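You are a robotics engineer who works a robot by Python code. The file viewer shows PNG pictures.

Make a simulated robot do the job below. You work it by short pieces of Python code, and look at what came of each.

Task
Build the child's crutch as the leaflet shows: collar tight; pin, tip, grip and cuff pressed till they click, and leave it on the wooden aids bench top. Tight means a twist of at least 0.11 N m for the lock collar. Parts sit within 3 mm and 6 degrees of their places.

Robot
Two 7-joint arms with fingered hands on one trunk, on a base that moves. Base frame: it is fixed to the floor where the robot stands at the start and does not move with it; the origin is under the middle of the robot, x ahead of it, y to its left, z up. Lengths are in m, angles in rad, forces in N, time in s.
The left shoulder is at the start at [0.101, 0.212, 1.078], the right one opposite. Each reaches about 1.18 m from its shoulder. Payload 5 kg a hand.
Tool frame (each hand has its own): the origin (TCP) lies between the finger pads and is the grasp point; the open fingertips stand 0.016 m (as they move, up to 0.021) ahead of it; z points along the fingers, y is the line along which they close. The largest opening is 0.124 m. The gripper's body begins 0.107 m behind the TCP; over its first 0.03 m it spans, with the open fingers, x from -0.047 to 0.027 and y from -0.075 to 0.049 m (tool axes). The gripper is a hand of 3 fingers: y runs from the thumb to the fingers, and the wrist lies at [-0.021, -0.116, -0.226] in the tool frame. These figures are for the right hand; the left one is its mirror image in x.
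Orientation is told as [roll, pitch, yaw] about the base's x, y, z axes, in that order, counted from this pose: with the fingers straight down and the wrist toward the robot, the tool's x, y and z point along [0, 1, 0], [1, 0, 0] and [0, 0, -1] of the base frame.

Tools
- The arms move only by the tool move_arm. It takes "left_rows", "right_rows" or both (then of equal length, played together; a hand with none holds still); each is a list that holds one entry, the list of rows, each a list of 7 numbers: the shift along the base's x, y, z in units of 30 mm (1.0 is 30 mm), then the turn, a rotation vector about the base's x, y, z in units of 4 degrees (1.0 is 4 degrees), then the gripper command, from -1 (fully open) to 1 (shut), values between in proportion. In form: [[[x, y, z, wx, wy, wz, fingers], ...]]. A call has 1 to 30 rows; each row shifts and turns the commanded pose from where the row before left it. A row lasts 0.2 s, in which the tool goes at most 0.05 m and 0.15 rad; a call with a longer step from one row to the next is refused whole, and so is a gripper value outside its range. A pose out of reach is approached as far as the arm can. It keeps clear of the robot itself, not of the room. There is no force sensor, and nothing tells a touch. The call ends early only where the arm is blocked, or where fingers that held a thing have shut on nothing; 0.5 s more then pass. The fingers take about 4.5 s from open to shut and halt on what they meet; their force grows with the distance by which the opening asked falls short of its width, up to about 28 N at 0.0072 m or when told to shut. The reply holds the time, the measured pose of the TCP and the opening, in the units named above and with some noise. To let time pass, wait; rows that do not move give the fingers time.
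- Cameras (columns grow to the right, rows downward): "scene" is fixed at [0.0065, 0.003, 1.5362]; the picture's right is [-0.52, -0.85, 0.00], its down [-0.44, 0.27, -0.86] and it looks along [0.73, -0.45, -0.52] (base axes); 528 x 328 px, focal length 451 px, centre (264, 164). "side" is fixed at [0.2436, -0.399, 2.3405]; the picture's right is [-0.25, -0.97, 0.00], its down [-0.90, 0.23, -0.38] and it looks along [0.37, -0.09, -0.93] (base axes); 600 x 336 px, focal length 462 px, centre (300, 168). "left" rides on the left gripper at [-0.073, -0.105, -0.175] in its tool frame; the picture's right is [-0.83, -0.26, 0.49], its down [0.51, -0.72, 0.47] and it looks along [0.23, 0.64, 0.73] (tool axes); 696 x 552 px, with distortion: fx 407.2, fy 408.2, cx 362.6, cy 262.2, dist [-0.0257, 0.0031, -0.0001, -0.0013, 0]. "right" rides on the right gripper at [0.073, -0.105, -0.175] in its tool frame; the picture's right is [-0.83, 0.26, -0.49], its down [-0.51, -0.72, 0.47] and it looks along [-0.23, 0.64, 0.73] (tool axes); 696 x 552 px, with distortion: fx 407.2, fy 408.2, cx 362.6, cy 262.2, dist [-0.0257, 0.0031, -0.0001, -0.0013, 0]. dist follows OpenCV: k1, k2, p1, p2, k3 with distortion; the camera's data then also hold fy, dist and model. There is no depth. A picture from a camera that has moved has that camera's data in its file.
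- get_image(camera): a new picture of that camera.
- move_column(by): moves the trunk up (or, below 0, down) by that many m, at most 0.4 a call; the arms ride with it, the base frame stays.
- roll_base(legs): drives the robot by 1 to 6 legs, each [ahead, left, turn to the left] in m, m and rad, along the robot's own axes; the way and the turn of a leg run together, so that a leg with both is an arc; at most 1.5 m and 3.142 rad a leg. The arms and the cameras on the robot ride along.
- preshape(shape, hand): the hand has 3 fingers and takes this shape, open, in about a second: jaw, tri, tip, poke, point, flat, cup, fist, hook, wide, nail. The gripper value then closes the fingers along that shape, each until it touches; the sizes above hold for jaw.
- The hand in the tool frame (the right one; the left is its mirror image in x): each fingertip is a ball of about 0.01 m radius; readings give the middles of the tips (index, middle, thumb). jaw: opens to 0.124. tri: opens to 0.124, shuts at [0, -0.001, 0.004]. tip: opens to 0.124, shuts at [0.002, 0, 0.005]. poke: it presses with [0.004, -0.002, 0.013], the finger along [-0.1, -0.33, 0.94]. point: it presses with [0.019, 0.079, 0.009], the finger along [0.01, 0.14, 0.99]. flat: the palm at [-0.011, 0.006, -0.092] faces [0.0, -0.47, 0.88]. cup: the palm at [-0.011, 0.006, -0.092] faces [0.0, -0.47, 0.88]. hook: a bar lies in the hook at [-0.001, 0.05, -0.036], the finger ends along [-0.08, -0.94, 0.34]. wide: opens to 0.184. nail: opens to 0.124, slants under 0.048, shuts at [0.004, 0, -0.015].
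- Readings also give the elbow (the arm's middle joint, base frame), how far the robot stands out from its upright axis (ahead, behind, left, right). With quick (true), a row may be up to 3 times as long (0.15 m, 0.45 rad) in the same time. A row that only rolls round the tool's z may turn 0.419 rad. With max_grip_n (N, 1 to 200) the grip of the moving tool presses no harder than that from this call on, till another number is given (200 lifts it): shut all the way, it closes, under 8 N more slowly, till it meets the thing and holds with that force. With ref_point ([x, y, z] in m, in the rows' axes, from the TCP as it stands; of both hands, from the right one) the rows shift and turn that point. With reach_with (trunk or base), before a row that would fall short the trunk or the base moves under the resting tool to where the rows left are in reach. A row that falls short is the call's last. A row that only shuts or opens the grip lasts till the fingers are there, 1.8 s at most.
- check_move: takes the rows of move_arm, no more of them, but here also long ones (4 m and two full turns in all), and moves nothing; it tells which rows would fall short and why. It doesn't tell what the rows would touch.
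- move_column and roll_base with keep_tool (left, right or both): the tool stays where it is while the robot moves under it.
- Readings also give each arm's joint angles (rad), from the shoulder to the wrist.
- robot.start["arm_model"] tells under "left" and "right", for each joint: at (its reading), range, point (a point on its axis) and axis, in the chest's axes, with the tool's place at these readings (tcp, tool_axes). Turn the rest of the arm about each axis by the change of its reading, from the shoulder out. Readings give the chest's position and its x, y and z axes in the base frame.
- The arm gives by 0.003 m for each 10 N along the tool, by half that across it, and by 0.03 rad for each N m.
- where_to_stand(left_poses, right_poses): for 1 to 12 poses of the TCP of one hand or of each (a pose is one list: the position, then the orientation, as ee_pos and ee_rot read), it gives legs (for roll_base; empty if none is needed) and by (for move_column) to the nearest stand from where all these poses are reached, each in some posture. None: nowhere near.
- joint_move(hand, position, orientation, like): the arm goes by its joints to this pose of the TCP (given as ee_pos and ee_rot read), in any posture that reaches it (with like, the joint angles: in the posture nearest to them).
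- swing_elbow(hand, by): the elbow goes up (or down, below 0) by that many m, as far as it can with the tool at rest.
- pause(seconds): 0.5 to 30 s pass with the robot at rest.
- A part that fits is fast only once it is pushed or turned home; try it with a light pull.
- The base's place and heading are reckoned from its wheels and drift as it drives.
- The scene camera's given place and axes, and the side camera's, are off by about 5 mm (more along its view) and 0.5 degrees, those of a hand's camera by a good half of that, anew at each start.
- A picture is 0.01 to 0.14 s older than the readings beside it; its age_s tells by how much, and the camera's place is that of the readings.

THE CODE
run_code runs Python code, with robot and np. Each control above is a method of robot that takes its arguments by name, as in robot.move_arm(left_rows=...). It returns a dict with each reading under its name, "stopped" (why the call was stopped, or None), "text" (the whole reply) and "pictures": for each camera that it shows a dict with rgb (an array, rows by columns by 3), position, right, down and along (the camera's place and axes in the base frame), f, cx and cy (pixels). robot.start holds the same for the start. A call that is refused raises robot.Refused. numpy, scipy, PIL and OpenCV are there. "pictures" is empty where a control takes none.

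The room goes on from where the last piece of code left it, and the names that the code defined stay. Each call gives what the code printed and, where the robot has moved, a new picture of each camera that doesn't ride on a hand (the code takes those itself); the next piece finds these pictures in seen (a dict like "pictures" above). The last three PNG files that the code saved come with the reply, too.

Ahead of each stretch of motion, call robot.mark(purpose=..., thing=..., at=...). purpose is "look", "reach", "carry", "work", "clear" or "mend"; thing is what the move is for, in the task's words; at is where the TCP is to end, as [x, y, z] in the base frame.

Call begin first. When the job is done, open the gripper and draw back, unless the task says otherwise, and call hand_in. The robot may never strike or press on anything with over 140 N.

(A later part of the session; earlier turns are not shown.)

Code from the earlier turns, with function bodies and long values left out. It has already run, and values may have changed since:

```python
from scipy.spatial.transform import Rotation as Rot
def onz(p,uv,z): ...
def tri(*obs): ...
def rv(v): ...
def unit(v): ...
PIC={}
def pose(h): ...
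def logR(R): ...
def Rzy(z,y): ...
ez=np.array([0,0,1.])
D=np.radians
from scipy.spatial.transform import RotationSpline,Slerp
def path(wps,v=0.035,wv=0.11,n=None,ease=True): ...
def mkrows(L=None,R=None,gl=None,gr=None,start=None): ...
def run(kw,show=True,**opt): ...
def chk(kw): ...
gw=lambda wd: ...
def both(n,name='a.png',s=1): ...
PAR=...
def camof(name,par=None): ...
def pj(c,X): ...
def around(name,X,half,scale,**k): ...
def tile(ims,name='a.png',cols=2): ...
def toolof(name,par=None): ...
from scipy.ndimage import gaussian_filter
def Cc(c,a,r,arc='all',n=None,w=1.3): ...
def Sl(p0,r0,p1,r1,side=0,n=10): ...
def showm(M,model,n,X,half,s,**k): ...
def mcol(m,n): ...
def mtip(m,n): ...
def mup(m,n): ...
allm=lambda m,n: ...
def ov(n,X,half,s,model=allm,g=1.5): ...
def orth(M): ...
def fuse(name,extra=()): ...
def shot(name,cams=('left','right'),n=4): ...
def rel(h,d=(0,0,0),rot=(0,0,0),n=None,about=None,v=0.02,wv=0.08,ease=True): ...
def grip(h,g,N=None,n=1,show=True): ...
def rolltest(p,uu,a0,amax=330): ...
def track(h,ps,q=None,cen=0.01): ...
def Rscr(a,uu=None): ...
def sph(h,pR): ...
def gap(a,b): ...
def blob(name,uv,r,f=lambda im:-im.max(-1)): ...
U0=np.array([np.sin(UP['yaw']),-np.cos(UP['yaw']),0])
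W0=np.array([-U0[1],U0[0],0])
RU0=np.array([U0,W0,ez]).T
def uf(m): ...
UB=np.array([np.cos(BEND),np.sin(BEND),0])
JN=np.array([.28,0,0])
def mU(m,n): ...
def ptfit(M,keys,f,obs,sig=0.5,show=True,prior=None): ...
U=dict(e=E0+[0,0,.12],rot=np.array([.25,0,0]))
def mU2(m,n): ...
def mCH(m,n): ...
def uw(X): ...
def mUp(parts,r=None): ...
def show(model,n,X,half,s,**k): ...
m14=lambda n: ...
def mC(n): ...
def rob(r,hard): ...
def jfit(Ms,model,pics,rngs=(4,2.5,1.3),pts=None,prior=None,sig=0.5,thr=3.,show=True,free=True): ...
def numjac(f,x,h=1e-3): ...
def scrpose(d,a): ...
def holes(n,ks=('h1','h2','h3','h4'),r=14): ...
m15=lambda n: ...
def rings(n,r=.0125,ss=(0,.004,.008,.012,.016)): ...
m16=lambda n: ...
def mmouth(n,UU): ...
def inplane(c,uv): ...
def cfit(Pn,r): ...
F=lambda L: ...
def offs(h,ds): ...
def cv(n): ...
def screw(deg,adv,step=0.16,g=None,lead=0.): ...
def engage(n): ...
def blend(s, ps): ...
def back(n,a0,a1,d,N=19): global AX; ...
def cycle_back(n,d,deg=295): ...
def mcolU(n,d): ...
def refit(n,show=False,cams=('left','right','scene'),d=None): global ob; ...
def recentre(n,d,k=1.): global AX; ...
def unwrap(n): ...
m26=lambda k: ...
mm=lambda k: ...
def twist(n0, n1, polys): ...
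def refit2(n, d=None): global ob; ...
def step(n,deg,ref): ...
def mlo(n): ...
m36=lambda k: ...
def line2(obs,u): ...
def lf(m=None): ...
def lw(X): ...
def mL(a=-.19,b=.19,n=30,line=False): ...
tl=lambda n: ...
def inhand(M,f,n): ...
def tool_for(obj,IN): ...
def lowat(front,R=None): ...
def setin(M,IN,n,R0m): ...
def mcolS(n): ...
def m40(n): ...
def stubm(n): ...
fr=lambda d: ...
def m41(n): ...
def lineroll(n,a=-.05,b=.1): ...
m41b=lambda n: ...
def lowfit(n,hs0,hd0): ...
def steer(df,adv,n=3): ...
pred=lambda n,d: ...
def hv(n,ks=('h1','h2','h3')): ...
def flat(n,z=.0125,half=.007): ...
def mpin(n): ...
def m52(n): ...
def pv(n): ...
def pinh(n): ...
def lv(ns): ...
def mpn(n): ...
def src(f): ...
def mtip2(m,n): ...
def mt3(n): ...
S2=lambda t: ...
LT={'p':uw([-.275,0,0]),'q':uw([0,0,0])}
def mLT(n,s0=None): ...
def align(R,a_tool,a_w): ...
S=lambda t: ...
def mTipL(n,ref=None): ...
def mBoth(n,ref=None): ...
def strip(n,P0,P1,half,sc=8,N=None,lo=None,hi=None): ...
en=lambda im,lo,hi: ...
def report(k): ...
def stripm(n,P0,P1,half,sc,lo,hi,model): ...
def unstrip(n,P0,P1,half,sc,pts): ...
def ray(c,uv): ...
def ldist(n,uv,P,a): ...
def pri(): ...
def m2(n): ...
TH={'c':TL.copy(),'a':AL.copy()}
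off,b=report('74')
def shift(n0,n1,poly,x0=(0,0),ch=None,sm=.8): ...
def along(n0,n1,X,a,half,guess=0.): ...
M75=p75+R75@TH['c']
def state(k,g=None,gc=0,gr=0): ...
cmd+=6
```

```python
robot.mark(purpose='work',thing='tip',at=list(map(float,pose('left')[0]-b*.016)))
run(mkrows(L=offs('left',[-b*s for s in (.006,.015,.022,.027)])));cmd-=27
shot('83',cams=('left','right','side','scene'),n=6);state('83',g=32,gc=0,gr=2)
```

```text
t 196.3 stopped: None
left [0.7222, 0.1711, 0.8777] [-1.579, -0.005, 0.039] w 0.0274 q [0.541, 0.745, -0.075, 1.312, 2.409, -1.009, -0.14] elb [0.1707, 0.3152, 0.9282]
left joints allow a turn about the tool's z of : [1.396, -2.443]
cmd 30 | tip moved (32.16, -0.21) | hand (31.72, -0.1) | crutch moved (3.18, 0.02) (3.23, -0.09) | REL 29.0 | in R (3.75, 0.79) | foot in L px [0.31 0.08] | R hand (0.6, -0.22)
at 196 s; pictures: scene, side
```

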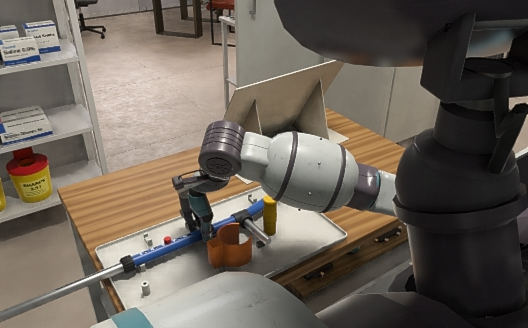

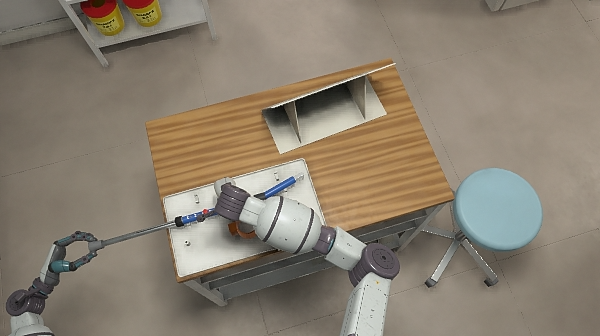

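```python
ks=['75','76','77','78','79','80','81','82','83']
ims=[]
for k in ['75','77','80','82','83']:
    im,_,_=strip('scene'+k,uw([-.175,0,0]),uw([.03,0,0]),9,sc=14);ims.append(en(im,30,230))
tile(ims,'a.png',cols=1)
ims=[around('left'+k,(465,412),(55,30),7.5,gain=1.) for k in ['78','79','80','81','82','83']];tile(ims,'b.png',cols=2)
```

```text
at 196 s; pictures: a.png, b.png
```

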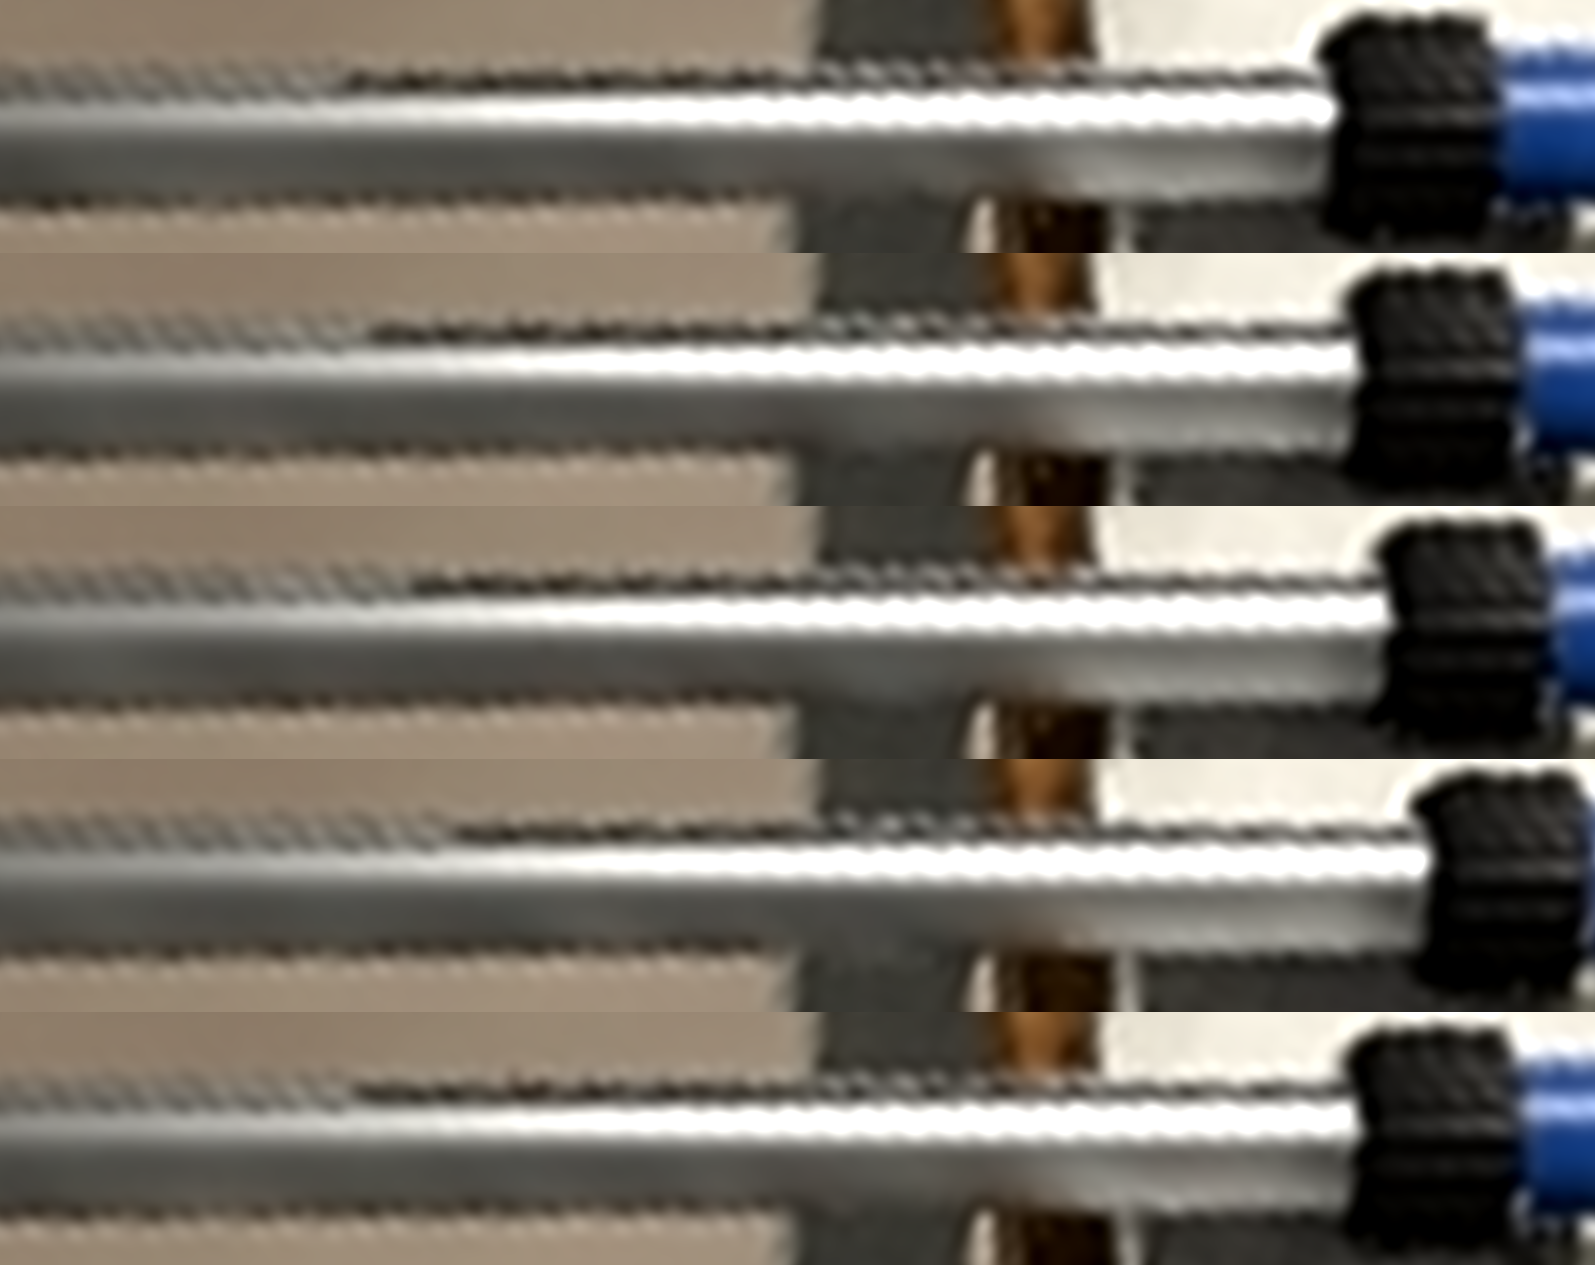

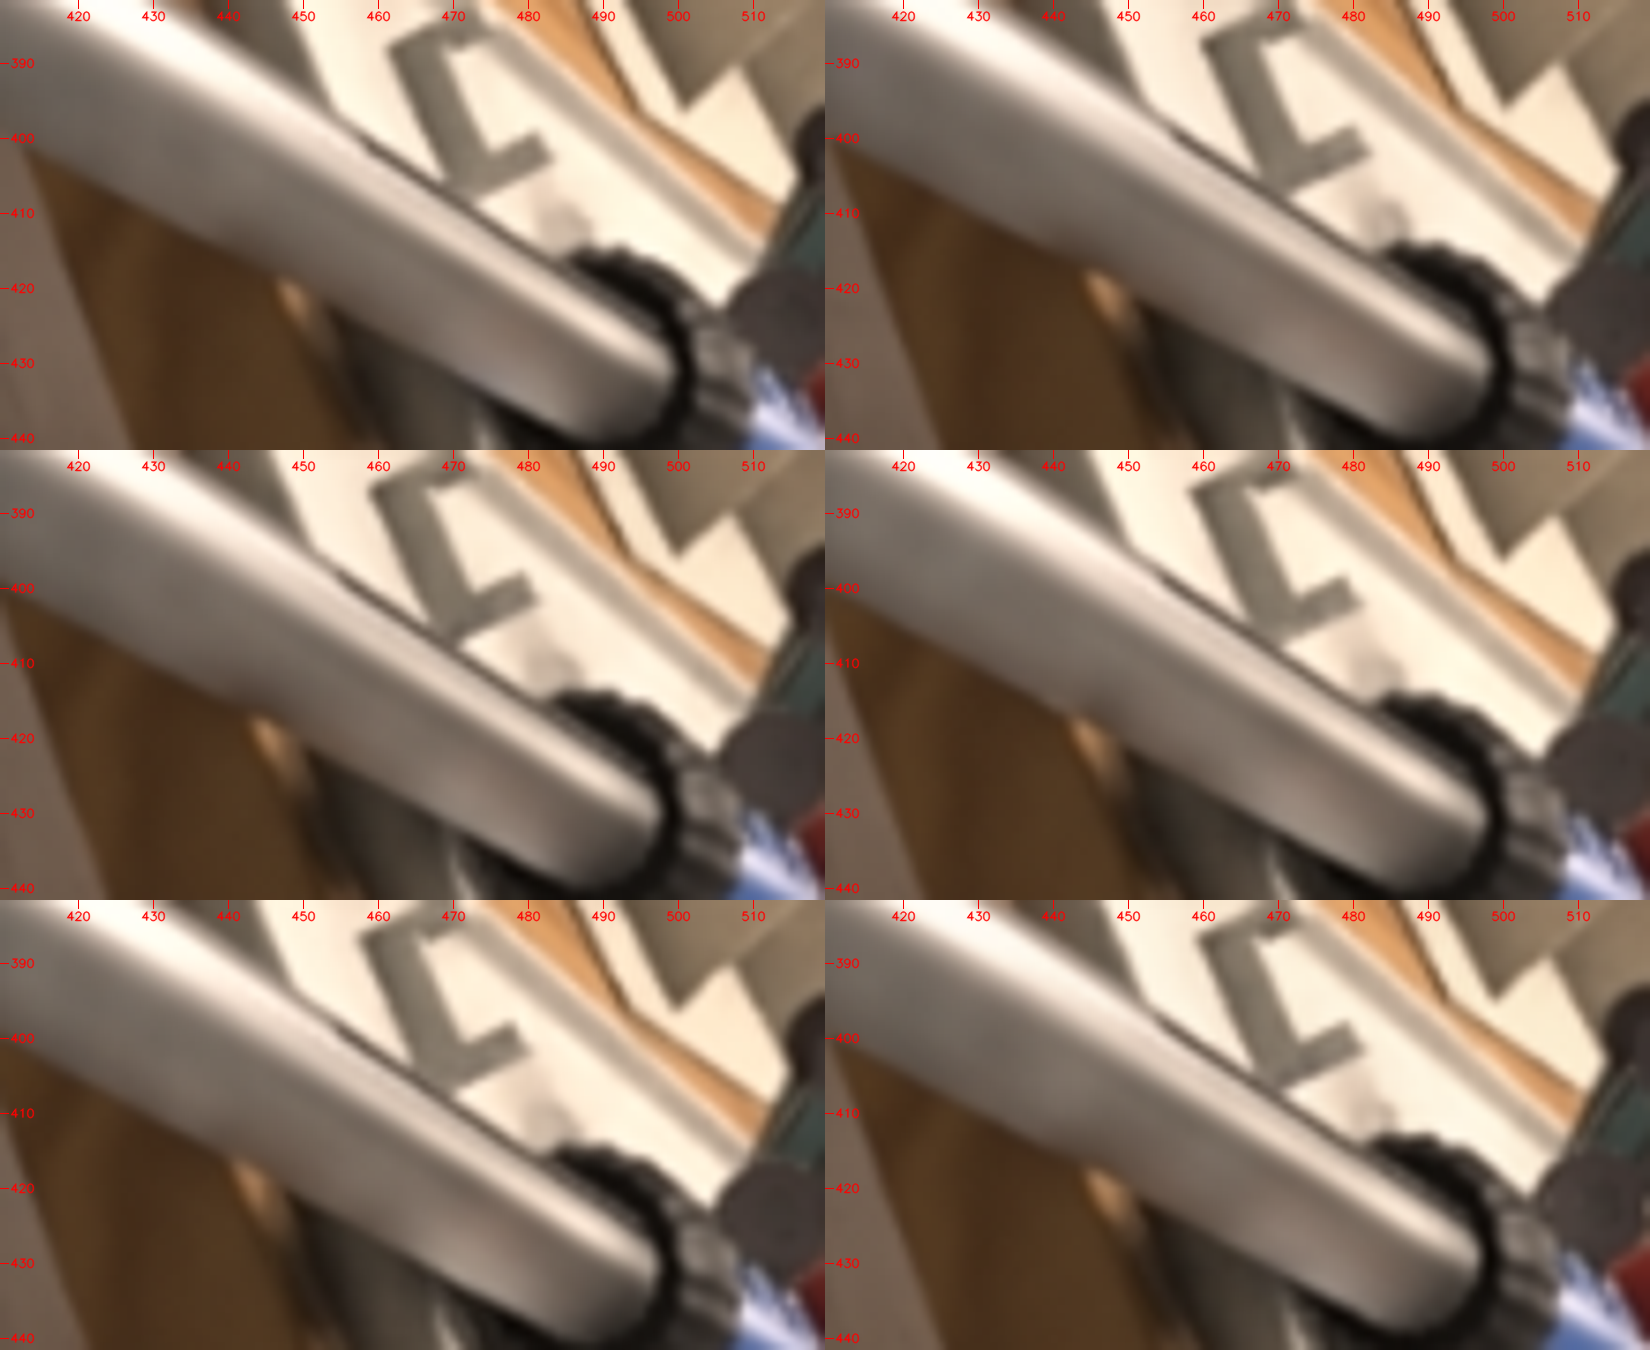

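```python
print('74->75',along('side75','side74',M75-b*.09,b,(14,20),-10),along('side75','side74',M75-b*.036,b,(4,4),-10))
def prof(n,P0,P1,half=1.5,sc=20):
    im,s,k=strip(n,P0,P1,half,sc);return np.linspace(0,np.linalg.norm(P1-P0)*1e3,im.shape[1]),im.mean((0,2))
for k in ['72','74','75','80','81','82','83']:
    x,y=prof('side'+k,LT['p']-b*.07,LT['p']+b*.05);g=np.gradient(gaussian_filter(y,3),x)
    pk=[i for i in range(1,len(g)-1) if abs(g[i])>4 and abs(g[i])>=abs(g[i-1]) and abs(g[i])>abs(g[i+1])]
    print(k,[(round(x[i]-70,1),round(g[i])) for i in pk])
for k in ['72','74','75','76','77','78','79','80','81','82','83']:
    im,s,kk=strip('scene'+k,uw([-.175,0,0]),uw([.03,0,0]),9,sc=14);y=im[72:88].mean((0,2));y=gaussian_filter(y,6);hi=y[200:300].mean();lo=y[500:600].mean();print(k,round((300+np.sum((y[300:500]-lo)/(hi-lo)))/7.9,1),end='; ')
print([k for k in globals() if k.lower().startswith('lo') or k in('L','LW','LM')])
```

```text
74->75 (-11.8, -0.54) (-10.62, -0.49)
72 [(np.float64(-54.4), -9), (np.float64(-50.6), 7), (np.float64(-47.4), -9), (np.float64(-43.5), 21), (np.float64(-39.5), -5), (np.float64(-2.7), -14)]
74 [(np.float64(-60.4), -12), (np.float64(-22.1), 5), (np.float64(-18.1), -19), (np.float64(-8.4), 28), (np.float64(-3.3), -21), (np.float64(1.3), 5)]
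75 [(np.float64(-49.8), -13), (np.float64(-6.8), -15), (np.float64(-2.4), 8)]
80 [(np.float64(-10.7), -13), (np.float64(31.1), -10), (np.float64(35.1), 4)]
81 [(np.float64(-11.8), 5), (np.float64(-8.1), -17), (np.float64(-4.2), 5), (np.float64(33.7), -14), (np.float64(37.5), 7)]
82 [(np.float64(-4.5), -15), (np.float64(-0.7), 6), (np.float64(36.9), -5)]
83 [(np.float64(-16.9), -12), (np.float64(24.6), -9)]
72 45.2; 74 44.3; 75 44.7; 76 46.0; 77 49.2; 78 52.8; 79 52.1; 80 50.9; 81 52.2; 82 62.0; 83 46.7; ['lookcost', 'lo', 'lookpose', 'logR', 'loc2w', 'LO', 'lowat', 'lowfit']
at 196 s; pictures: none, as the robot has not moved
```

```python
print(JN,UB,PAR['Xgrip'],PAR['Xcft'],PAR['Xcnt'])
J=uw([.28,0,0]);ub=uf(U)[1]@UB;PE=J+ub*.165
print([k for k in PIC if k.startswith('right')])
tile([around('right71',J+ub*.08,(75,55),5.5),around('right66',J+ub*.08,(75,55),5.5),around('scene70',J+ub*.1,(37,27),11),around('side70',J+ub*.1,(26,19),16)])
```

```text
[0.28 0.   0.  ] [0.9659 0.2588 0.    ] [ 0.6977 -0.4348  0.9499] [ 0.6954 -0.3535  0.9144] [ 0.6471 -0.3561  0.9136]
['right0', 'right1', 'right2', 'right5', 'right6', 'right7', 'right8', 'right9', 'right10', 'right11', 'right12', 'right13', 'right14', 'right15', 'right16', 'right17', 'right18', 'right19', 'right20', 'right21', 'right22', 'right23', 'right24', 'right25a', 'right25b', 'right25', 'right26a', 'right26b', 'right26', 'right27', 'right28', 'right29', 'right30', 'right31', 'right32', 'right33', 'right34', 'right35', 'right36', 'right38', 'right39', 'right40', 'right41', 'right42', 'right44', 'right45', 'right46', 'right47', 'right48', 'right49', 'right50', 'right51', 'right52', 'right53', 'right54', 'right55', 'right56', 'right57', 'right58', 'right59', 'right60', 'right61', 'right62', 'right64', 'right65', 'right66',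 'right67', 'right68', 'right69', 'right70', 'right71', 'right72', 'right73', 'right75', 'right76', 'right77', 'right78', 'right79', 'right80', 'right81', 'right82', 'right83']
at 196 s; pictures: a.png
```

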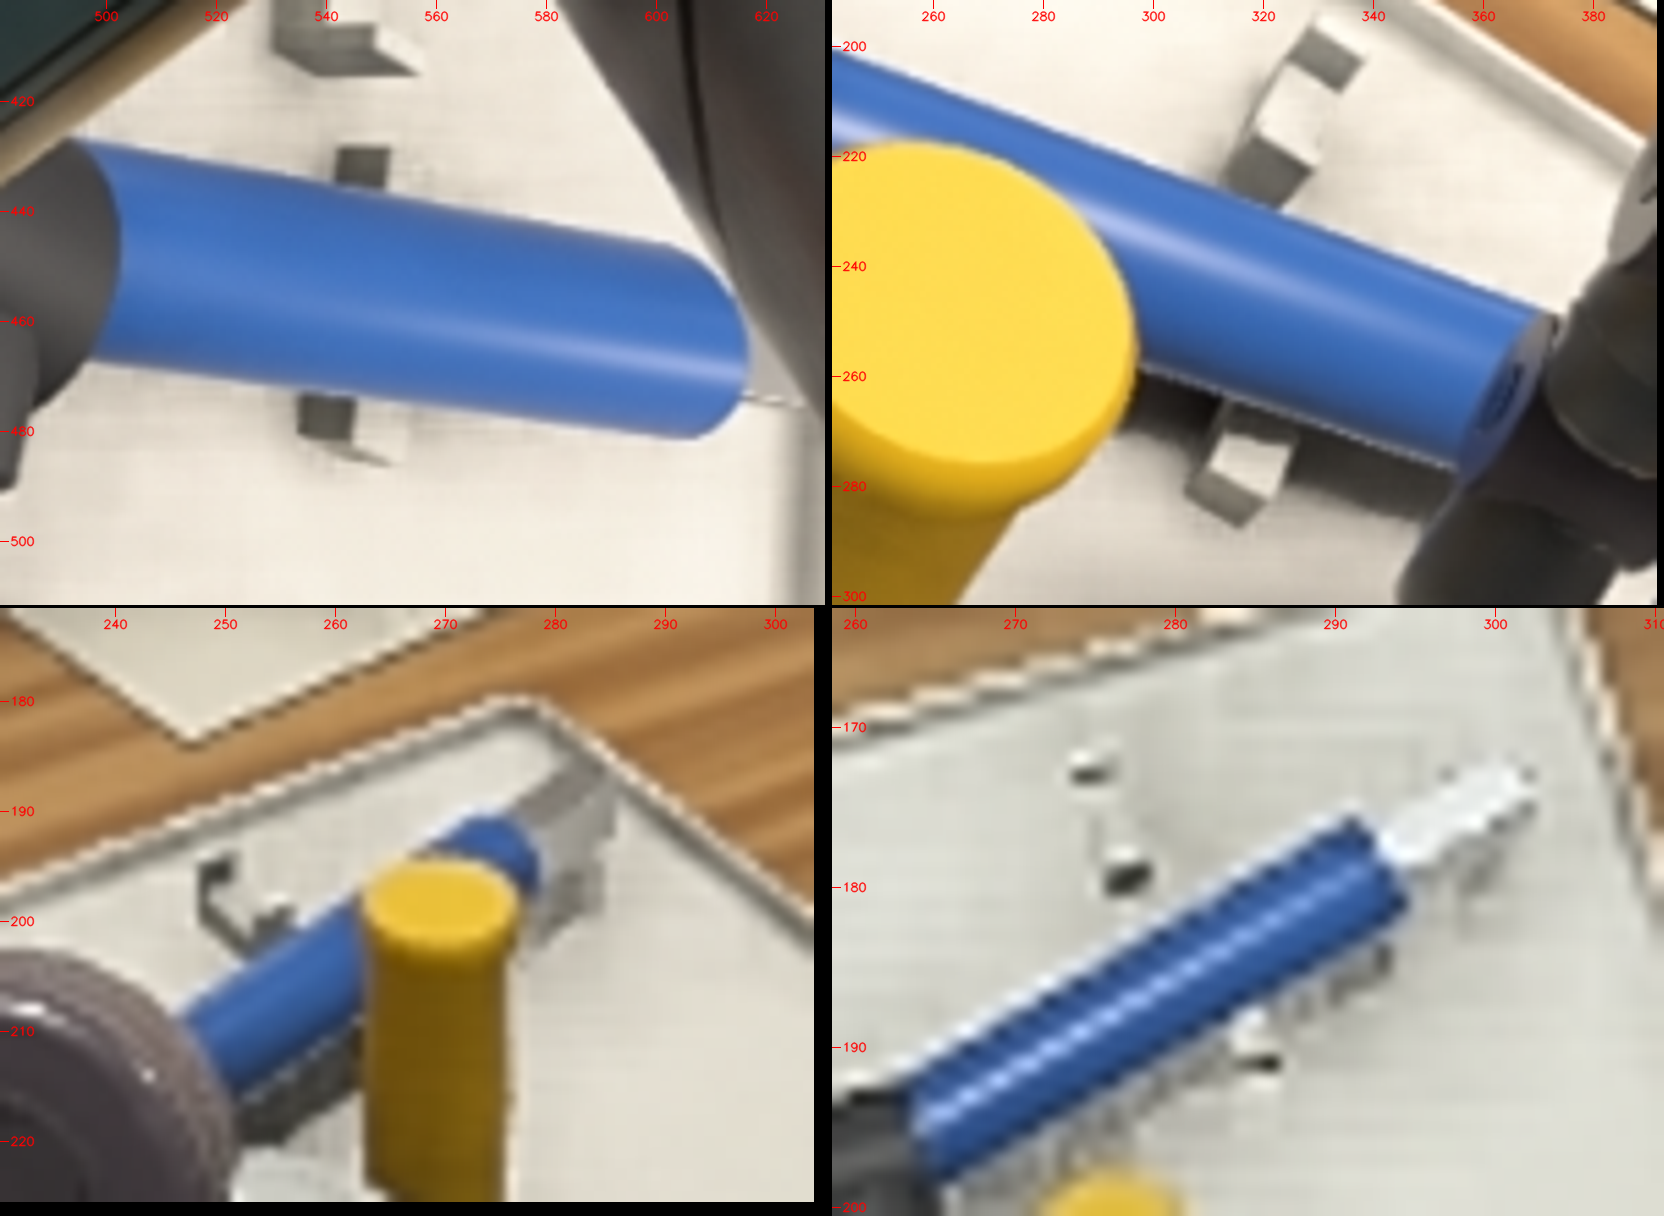

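```python
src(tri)
e,RU=uf(U);toU=lambda X:((np.array(X)-e)@RU)
for uv in [(310.5,277),(320.5,281.5)]:
    X=onz(camof('right66'),uv,.8645);print(toU(X),pj(camof('right71'),X))
print(toU(onz(camof('right66'),(305.5,281),.853)))
GP={'c':PAR['Xgrip'].copy(),'rf':.0155,'rb':.0135,'rm':.0143,'h':.096,'hf':.006}
def mG(n,G=None):
    G=G or GP;c=G['c'];a=unit(G.get('a',ez));return [Cc(c-a*.0007,a,GP['rf'],'far',w=1.5),Cc(c-a*GP['h'],a,GP['rb'],'near',w=1.4),Sl(c-a*.04,GP['rm'],c-a*.065,GP['rm'],n=6)]
jfit([(GP,['c','rf','rb','rm','h'])],mG,['right66','right67','scene66','scene70','left66'],rngs=(3,2,1.3))
tile([show(mG,'right66',GP['c']-ez*.04,80,5),show(mG,'right67',GP['c']-ez*.04,80,5),show(mG,'scene66',GP['c']-ez*.05,26,15),show(mG,'left66',GP['c']-ez*.05,40,10)])
```

```text
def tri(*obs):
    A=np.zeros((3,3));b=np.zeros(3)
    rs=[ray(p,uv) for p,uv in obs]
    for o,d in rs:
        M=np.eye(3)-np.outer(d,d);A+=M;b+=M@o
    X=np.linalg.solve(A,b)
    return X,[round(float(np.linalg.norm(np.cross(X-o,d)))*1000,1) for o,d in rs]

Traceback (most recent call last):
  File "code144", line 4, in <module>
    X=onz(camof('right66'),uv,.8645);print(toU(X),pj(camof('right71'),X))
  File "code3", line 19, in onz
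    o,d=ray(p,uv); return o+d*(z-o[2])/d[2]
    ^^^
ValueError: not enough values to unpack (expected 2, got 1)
at 196 s; pictures: none, as the robot has not moved
```

```python
rays=ray
def ray(p,uv):
    if 'R' not in p: p=dict(p,R=np.array([p['right'],p['down'],p['along']]))
    return np.array(p['position'],float),rays(p,uv)[0]
def ldist(n,uv,P,a):
    c=camof(n);m=np.cross(rays(c,uv),a);m/=np.linalg.norm(m,axis=1,keepdims=True);return m@(P-c['position'])
for uv in [(310.5,277),(320.5,281.5)]:
    X=onz(camof('right66'),uv,.8645);print(toU(X),pj(camof('right71'),X))
print(toU(onz(camof('right66'),(305.5,281),.853)))
GP={'c':PAR['Xgrip'].copy(),'rf':.0155,'rb':.0135,'rm':.0143,'h':.096,'hf':.006}
def mG(n,G=None):
    G=G or GP;c=G['c'];a=unit(G.get('a',ez));return [Cc(c-a*.0007,a,GP['rf'],'far',w=1.5),Cc(c-a*GP['h'],a,GP['rb'],'near',w=1.4),Sl(c-a*.04,GP['rm'],c-a*.065,GP['rm'],n=6)]
jfit([(GP,['c','rf','rb','rm','h'])],mG,['right66','right67','scene66','scene70','left66'],rngs=(3,2,1.3))
tile([show(mG,'right66',GP['c']-ez*.04,80,5),show(mG,'right67',GP['c']-ez*.04,80,5),show(mG,'scene66',GP['c']-ez*.05,26,15),show(mG,'left66',GP['c']-ez*.05,40,10)])
```

```text
[ 0.3641  0.004  -0.0121] [[546.3828 483.5363]]
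[ 0.3721  0.005  -0.0121] [[554.4406 486.1828]]
[ 0.364   0.0065 -0.0236]
right66 36/36 0.17 | right67 36/36 0.20 | scene66 34/36 0.26 | scene70 25/36 0.18 | left66 28/36 0.16
  c [ 698.3 -434.5  950.1]+-[0.6 0.5 0.7]  rf 16.2+-[0.2]  rb 14.7+-[0.2]  rm 15.5+-[0.1]  h 94.8+-[0.7]  n_right66 [-0.4 -0.2 -0.  -0.4  0.3  0.1]  n_right67 [-0.1  0.1 -0.2 -0.2 -0.   0. ]  n_left66 [ 0.   0.1 -0.3  0.5  0.   0. ]
at 196 s; pictures: a.png
```

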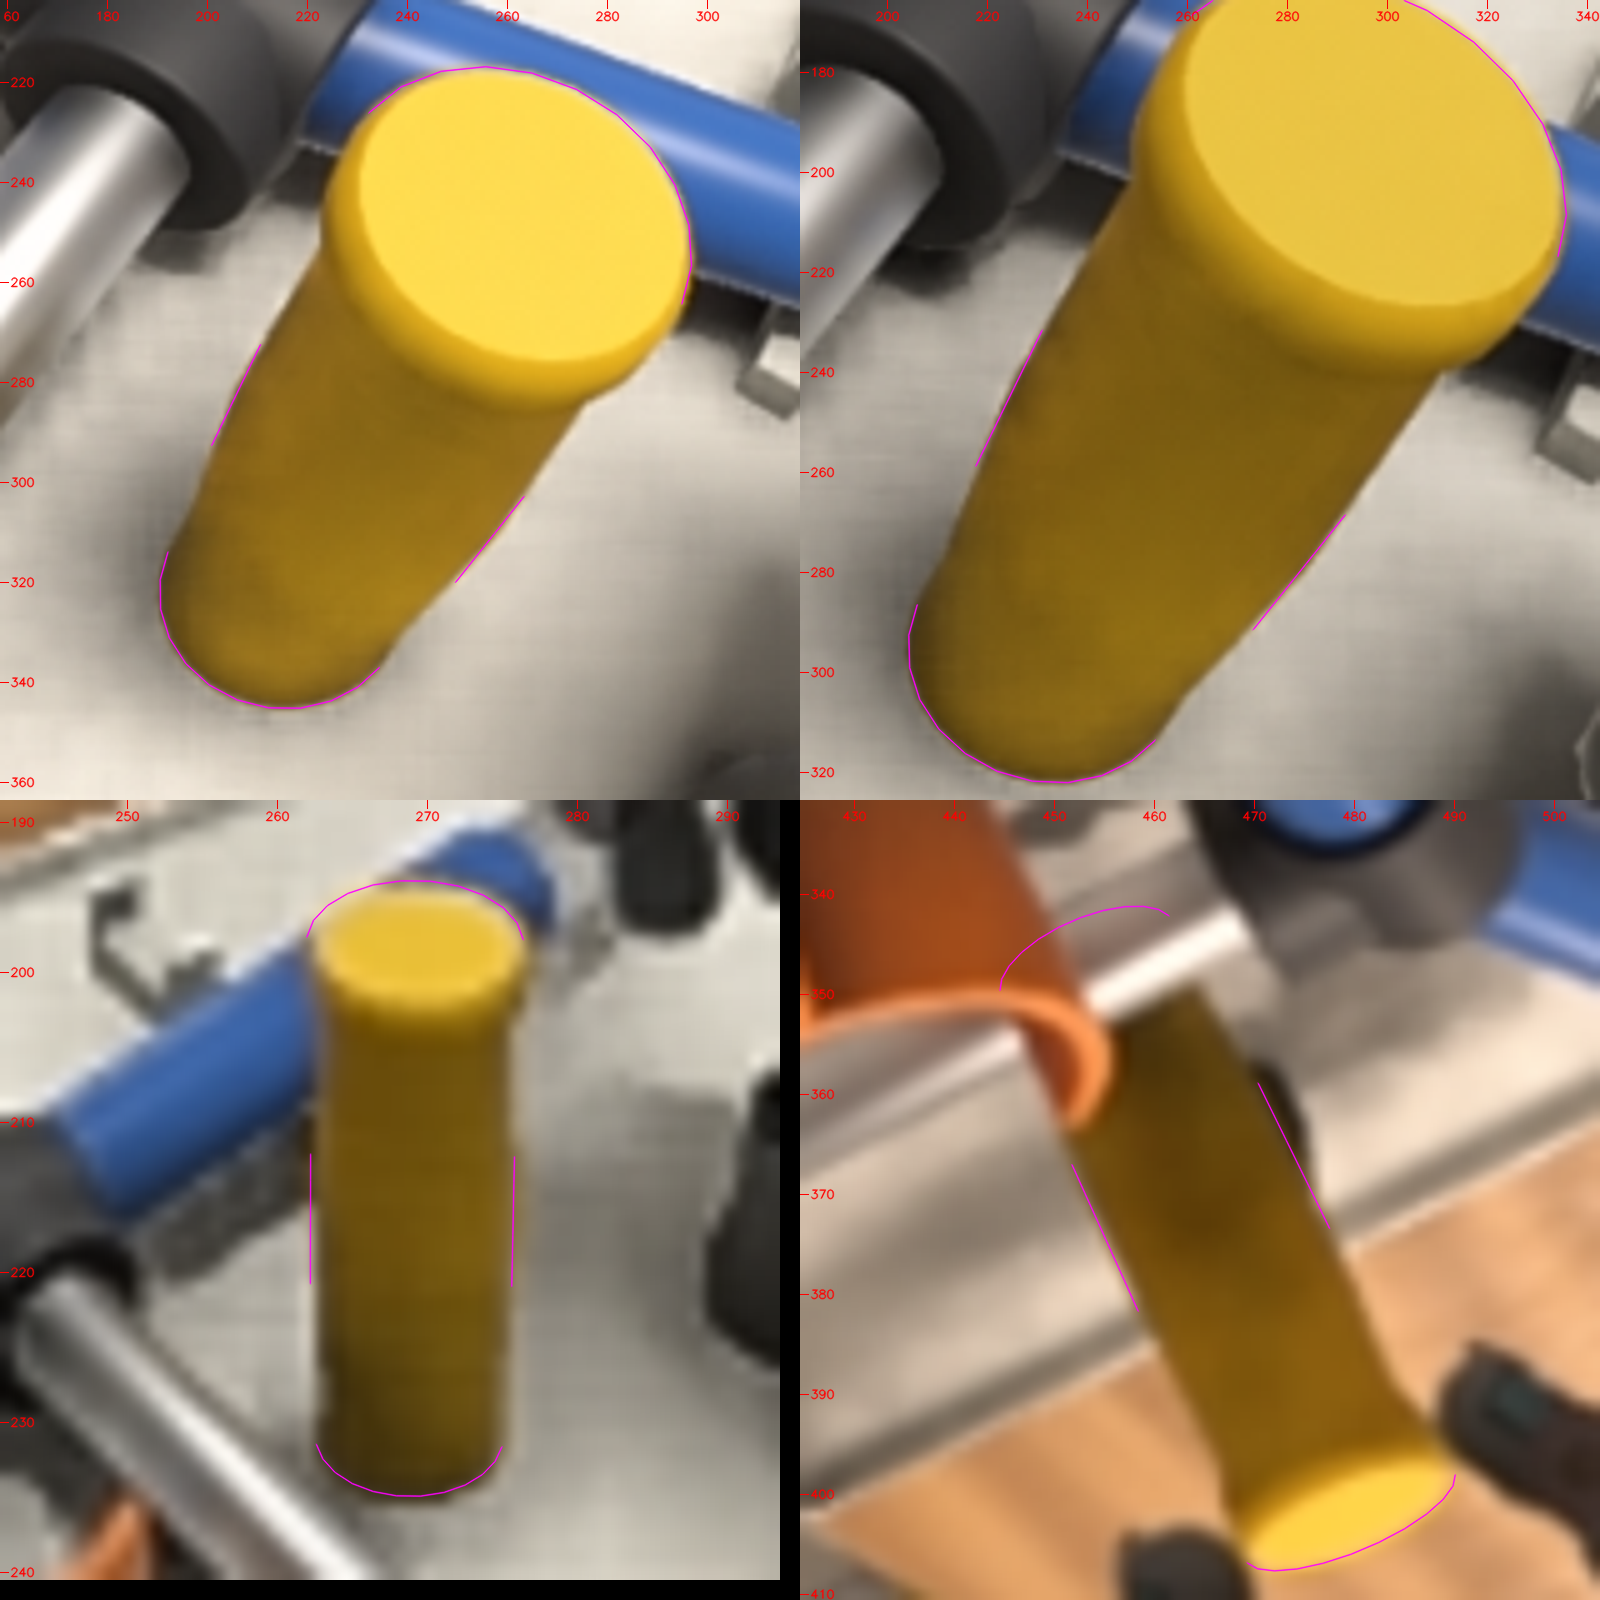

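```python
GO=np.array([-.0037,.0008,-.018]);Rg=Rzy(-ez,W0);pg=GP['c']-Rg@GO
robot.mark(purpose='reach',thing='grip',at=list(map(float,pg)))
run(mkrows(L=offs('left',[b*.0035])),show=False);cmd+=3.5
grip('right',gw(.036))
p0,R0=pose('right');sl=Slerp([0,1],Rot.from_matrix([R0,Rg]));S=lambda t:sl(t).as_matrix()
Rp=path([(p0,R0),(p0+[.003,0,.045],S(.1)),(np.array([.728,-.345,.99]),S(.6)),(pg+[.003,.01,.066],S(.97)),(pg+[0,0,.045],Rg)],v=.03)
print([p_.round(3).tolist() for p_,_ in Rp])
run(mkrows(R=Rp,gr=[gw(.036)]*2+[gw(.048)]))
shot('84',cams=('left','right','side','scene'),n=6)
PIC['right84']['occ']=[[(312,440),(315,400),(330,386),(383,378),(395,300),(696,270),(696,440),(420,470),(330,460)]]
G2={'c':GP['c'].copy()}
tile([show(mG,'right84',GP['c']-ez*.03,80,5),show(mG,'scene84',GP['c'],40,10)]);p,R=toolof('right84');print(R.T@(GP['c']-p))
```

```text
t 198.1 right width 0.0358 [[0.0083, 0.0294, 0.0053], [-0.0155, 0.0276, 0.0051], [-0.0015, -0.0292, 0.004]]
[[0.748, -0.287, 0.893], [0.749, -0.287, 0.917], [0.747, -0.292, 0.945], [0.741, -0.309, 0.967], [0.733, -0.33, 0.984], [0.724, -0.356, 0.992], [0.714, -0.382, 0.995], [0.704, -0.409, 0.998], [0.698, -0.427, 0.989], [0.697, -0.431, 0.977]]
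t 200.6 stopped: None
right [0.6973, -0.431, 0.9779] [0.005, -0.002, 0.05] w 0.0469 q [1.199, 0.916, -0.789, 2.152, 0.728, -1.485, 0.881] elb [0.3235, -0.7911, 1.0703]
right joints allow a turn about the tool's z of : [1.92, -3.84]
[-0.004   0.001   0.0283]
at 201 s; pictures: scene, side, a.png
```

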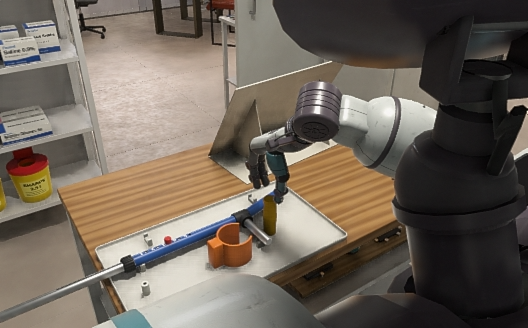

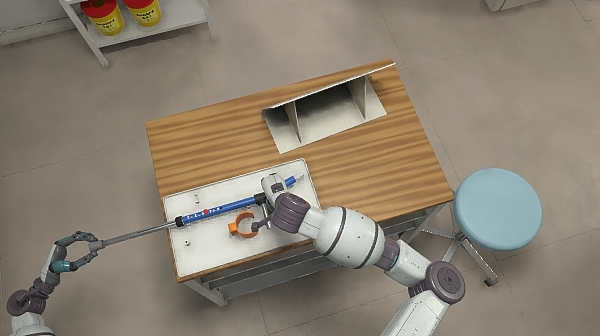

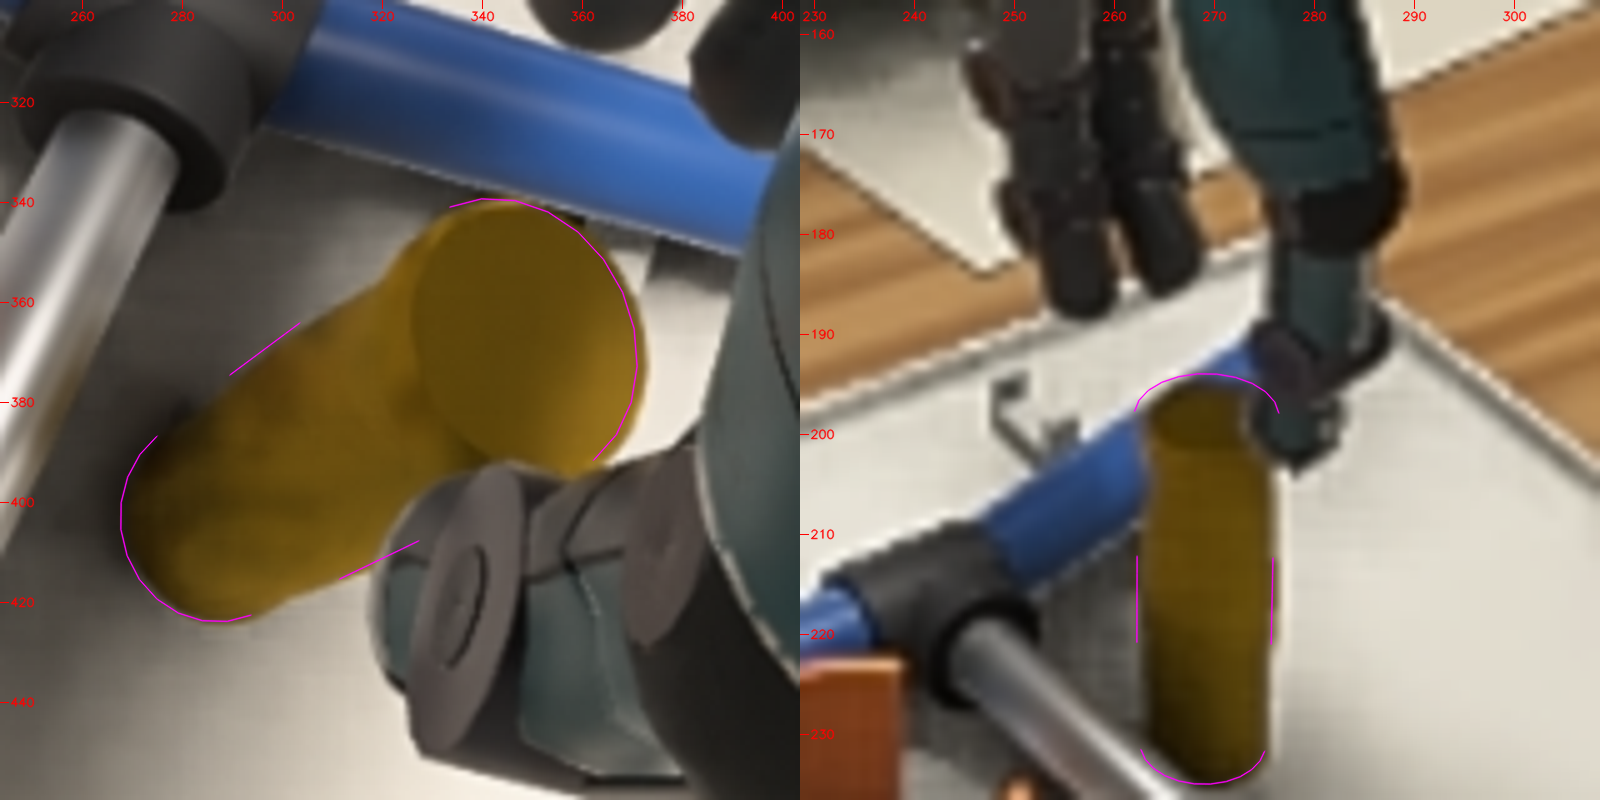

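```python
d=np.array([0,-.0006,-.0463])
run(mkrows(R=rel('right',d,n=4)),show=False)
grip('right',1,20,n=2)
shot('85',cams=('left','right','side','scene'),n=6)
tile([show(mG,'right85',GP['c']-ez*.03,80,5,gain=1.5),show(mG,'scene85',GP['c']-ez*.03,40,10,gain=1.5)])
U_old=dict(U);U['e']=U['e']+b*.004
parts={'right':'bcm','scene':'amtc','side':'a','left':'a'}
PIC['right84']['occ']=[[(265,400),(330,335),(383,335),(395,300),(696,270),(696,440),(420,470),(330,460)]]
jfit([(U,['e','rot'])],lambda n:mUp(parts[PIC[n]['cam']]),['right84','scene84','left84'],rngs=(3,2,1.3),prior=lambda:np.r_[(U['e']-U_old['e'])/[.002,.01,.001],(U['rot']-U_old['rot'])/[.003,.01,.005]])
print(pose('left'))
```

```text
t 204.1 right width 0.0209 [[0.0097, 0.0172, 0.0045], [-0.0157, 0.021, 0.0057], [-0.0014, -0.0219, 0.0032]]
right84 52/52 0.34 | scene84 83/92 0.43 | left84 32/40 0.48
  e [ 736.9 -111.5  878.2]+-[0.8 0.6 0.7]  rot [ -0.6 -10.5   4.2]+-[2.5 9.3 2.7]  n_right84 [ 0.3  0.5 -0.9 -0.1 -0.2 -0.2]  n_left84 [-0.1 -0.   0.4 -0.1  0.  -0.5]
(array([0.723 , 0.1704, 0.8774]), array([[ 0.0044,  0.9991,  0.0419],
       [-0.009 ,  0.042 , -0.9991],
       [-0.9999,  0.004 ,  0.0092]]))
at 204 s; pictures: scene, side, a.png
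```

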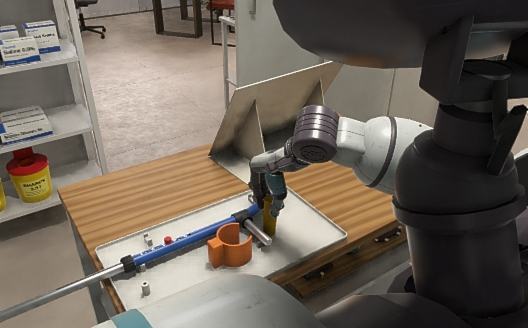

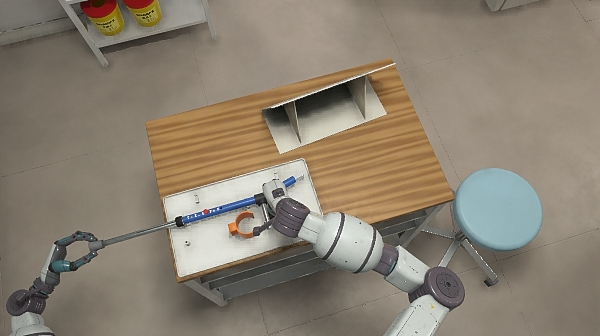

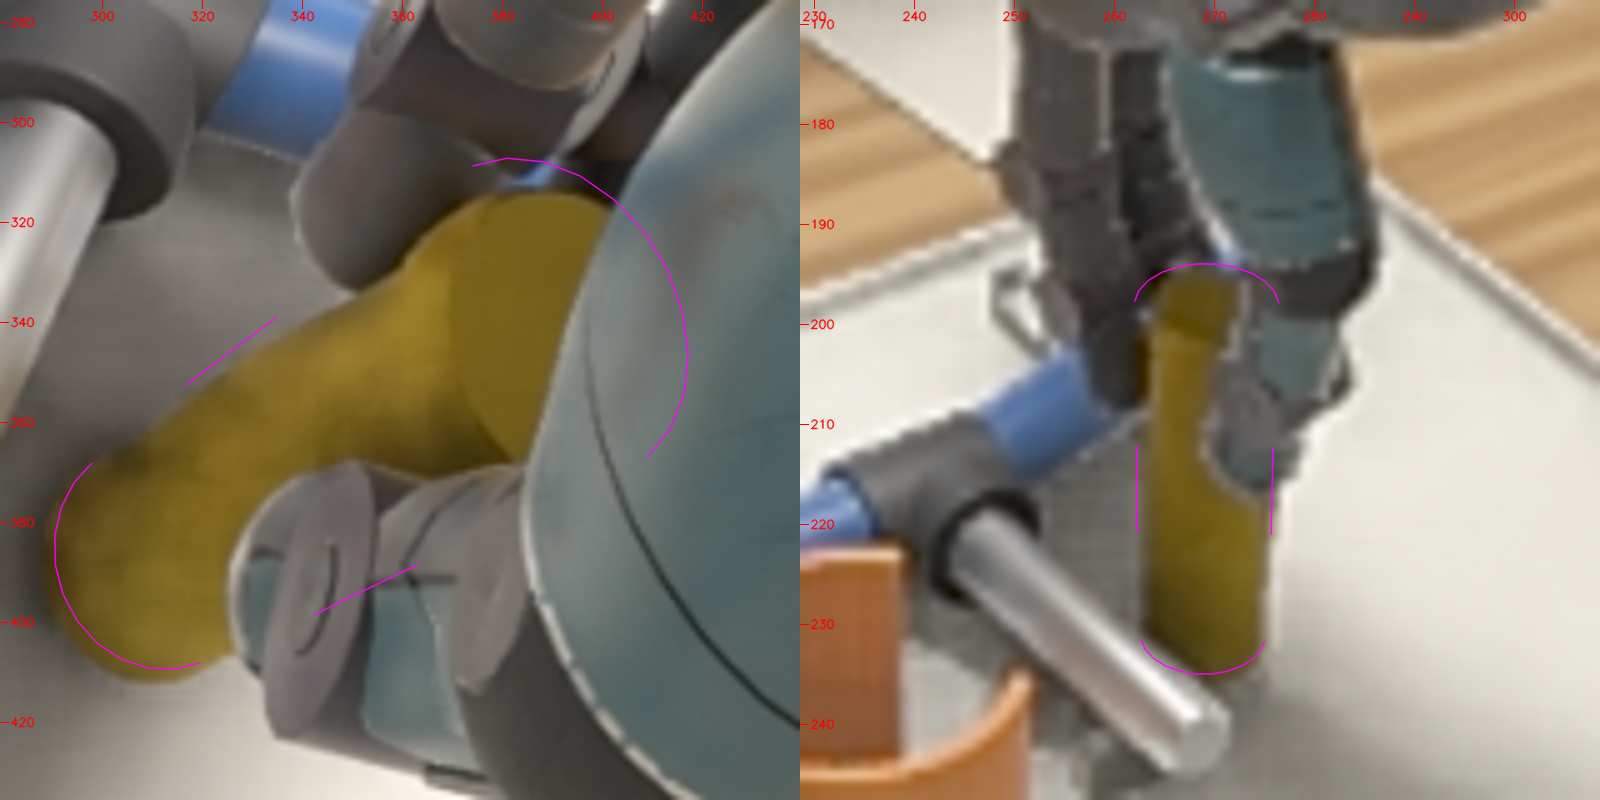

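```python
PL0,RL0=toolof('left85');PL0=np.mean([PIC['left'+k]['tool'][0] for k in('84','85')],0);RL0=PIC['left85']['tool'][1]
CRD=np.array([.7392,-.143,.8772]);TC=PL0+RL0@TH['c'];print(TC,unit(CRD-TC),b)
def Lpose(phi,t,dy=0.):
    A=rv(-b*D(phi));p=TC+A@(PL0-TC);B=rv(-W0*D(t));return CRD+B@(p-CRD)+U0*dy,B@A@RL0
N=16;wt=np.ones(N);wt[[0,-1]]=.4;wt[[1,-2]]=.8;phis=np.cumsum(wt)/wt.sum()*90
Lp=[Lpose(f,4.1*np.sin(D(f))+.7*np.sin(D(f)*2)**.5 if f<89.9 else 4.0) for f in phis]
Lp=[(PL0,RL0)]*3+Lp
p0,R0=pose('right');pw=np.array([.750,-.402,1.105])
Rp=path([(p0,R0),(p0+[0,-.004,.08],R0),(np.array([.71,-.432,1.095]),R0),(pw,R0)],v=.028)
kw=mkrows(L=Lp,R=Rp,start={'left':(PL0,RL0)});print([p_.round(3).tolist() for p_,_ in Rp],Lp[-1][0])
if chk(kw):
    robot.mark(purpose='carry',thing='grip',at=list(map(float,pw)))
    run(kw)
    shot('86',cams=('left','right','side','scene'),n=8);both('86')
```

```text
[0.7254 0.1338 0.8733] [ 0.0496 -0.9987  0.014 ] [ 0.0504 -0.9987  0.0118]
[[0.696, -0.432, 0.944], [0.696, -0.434, 0.965], [0.696, -0.435, 0.99], [0.696, -0.435, 1.016], [0.697, -0.435, 1.041], [0.701, -0.434, 1.066], [0.707, -0.433, 1.09], [0.725, -0.422, 1.102], [0.741, -0.409, 1.105], [0.75, -0.402, 1.105]] [0.7286 0.169  0.8522]
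every row is in reach
t 208.3 stopped: None
left [0.728, 0.17, 0.8527] [-3.083, 1.475, -1.46] w 0.0274 q [1.023, 1.007, -0.77, 1.189, 2.217, -1.374, 1.405] elb [0.2665, 0.3859, 1.0631]
right [0.7509, -0.402, 1.1046] [0.005, -0.002, 0.05] w 0.0202 q [1.454, 0.764, -0.757, 2.018, 0.845, -1.684, 0.815] elb [0.4106, -0.743, 1.1157]
left joints allow a turn about the tool's z of : [2.793, -0.873]
right joints allow a turn about the tool's z of : [2.094, -3.665]
at 208 s; pictures: scene, side, a.png
```

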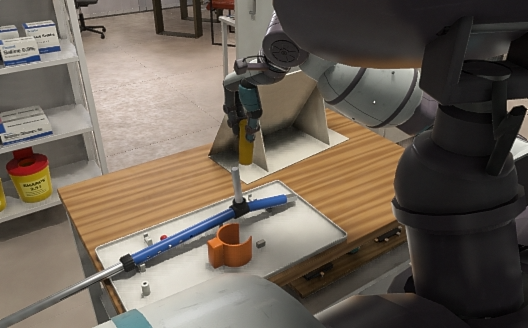

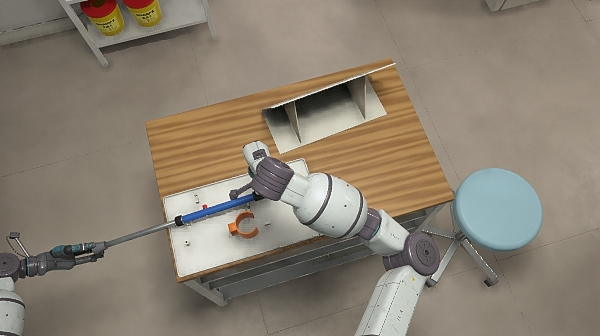

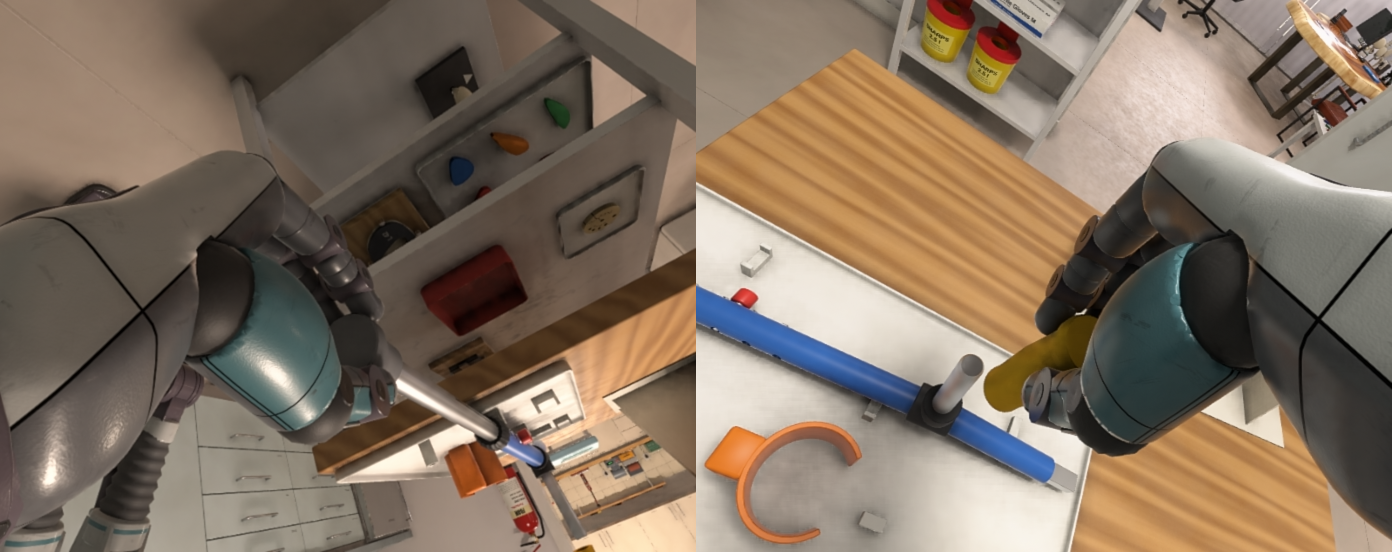

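```python
U_flat={k:(v.copy() if hasattr(v,'copy') else v) for k,v in U.items()}
e,RU=uf(U);A=rv(-b*D(90));B=rv(-W0*D(4.));U['e']=CRD+B@(e-CRD);U['rot']=logR(B@A@RU@RU0.T);U['ls']=.11
p85,R85=toolof('right85');GH={'c':R85.T@(GP['c']-p85)+[0,-.002,0],'a':R85.T@ez}
def gripw(k):
    p,R=toolof('right'+k);a=R@unit(GH['a']);c=p+R@GH['c'];return c,a,c-a*GP['h']
def stubw():
    e,R=uf(U);J=e+R[:,0]*U['sj'];return J-R[:,1]*U['ls'],-R[:,1]
def mS(n):
    cam=PIC[n]['cam'];S_,a=stubw();c,ga,m=gripw(n[-2:]);o=mUp({'right':'bcmd','scene':'amtcbd','left':'ac','side':'amt'}[cam])
    if cam!='side':
        o+=[Cc(S_,a,U['rs']-.0005,'far' if cam!='left' else 'near',n=10)]+[Cc(m,ga,GP['rb'],'near',w=1.4),Sl(c-ga*.04,GP['rm'],c-ga*.065,GP['rm'],n=8),Sl(m+ga*.003,GP['rb'],m+ga*.014,GP['rb']-.0002,n=5)]
        if cam=='right': o+=[Cc(c-ga*.0007,ga,GP['rf'],'all')]
    return o
PIC['right86']['occ']=[[(322,440),(322,385),(335,368),(352,364),(383,364),(400,312),(696,270),(696,440),(420,470),(330,460)]]
S_,a=stubw()
tile([show(mS,'right86',S_,(110,80),3.7,gain=1.3),show(mS,'scene86',S_,(58,58),7,gain=1.3),show(mS,'left86',S_,(70,50),5.5,gain=1.3)])
```

```text
at 208 s; pictures: a.png
```

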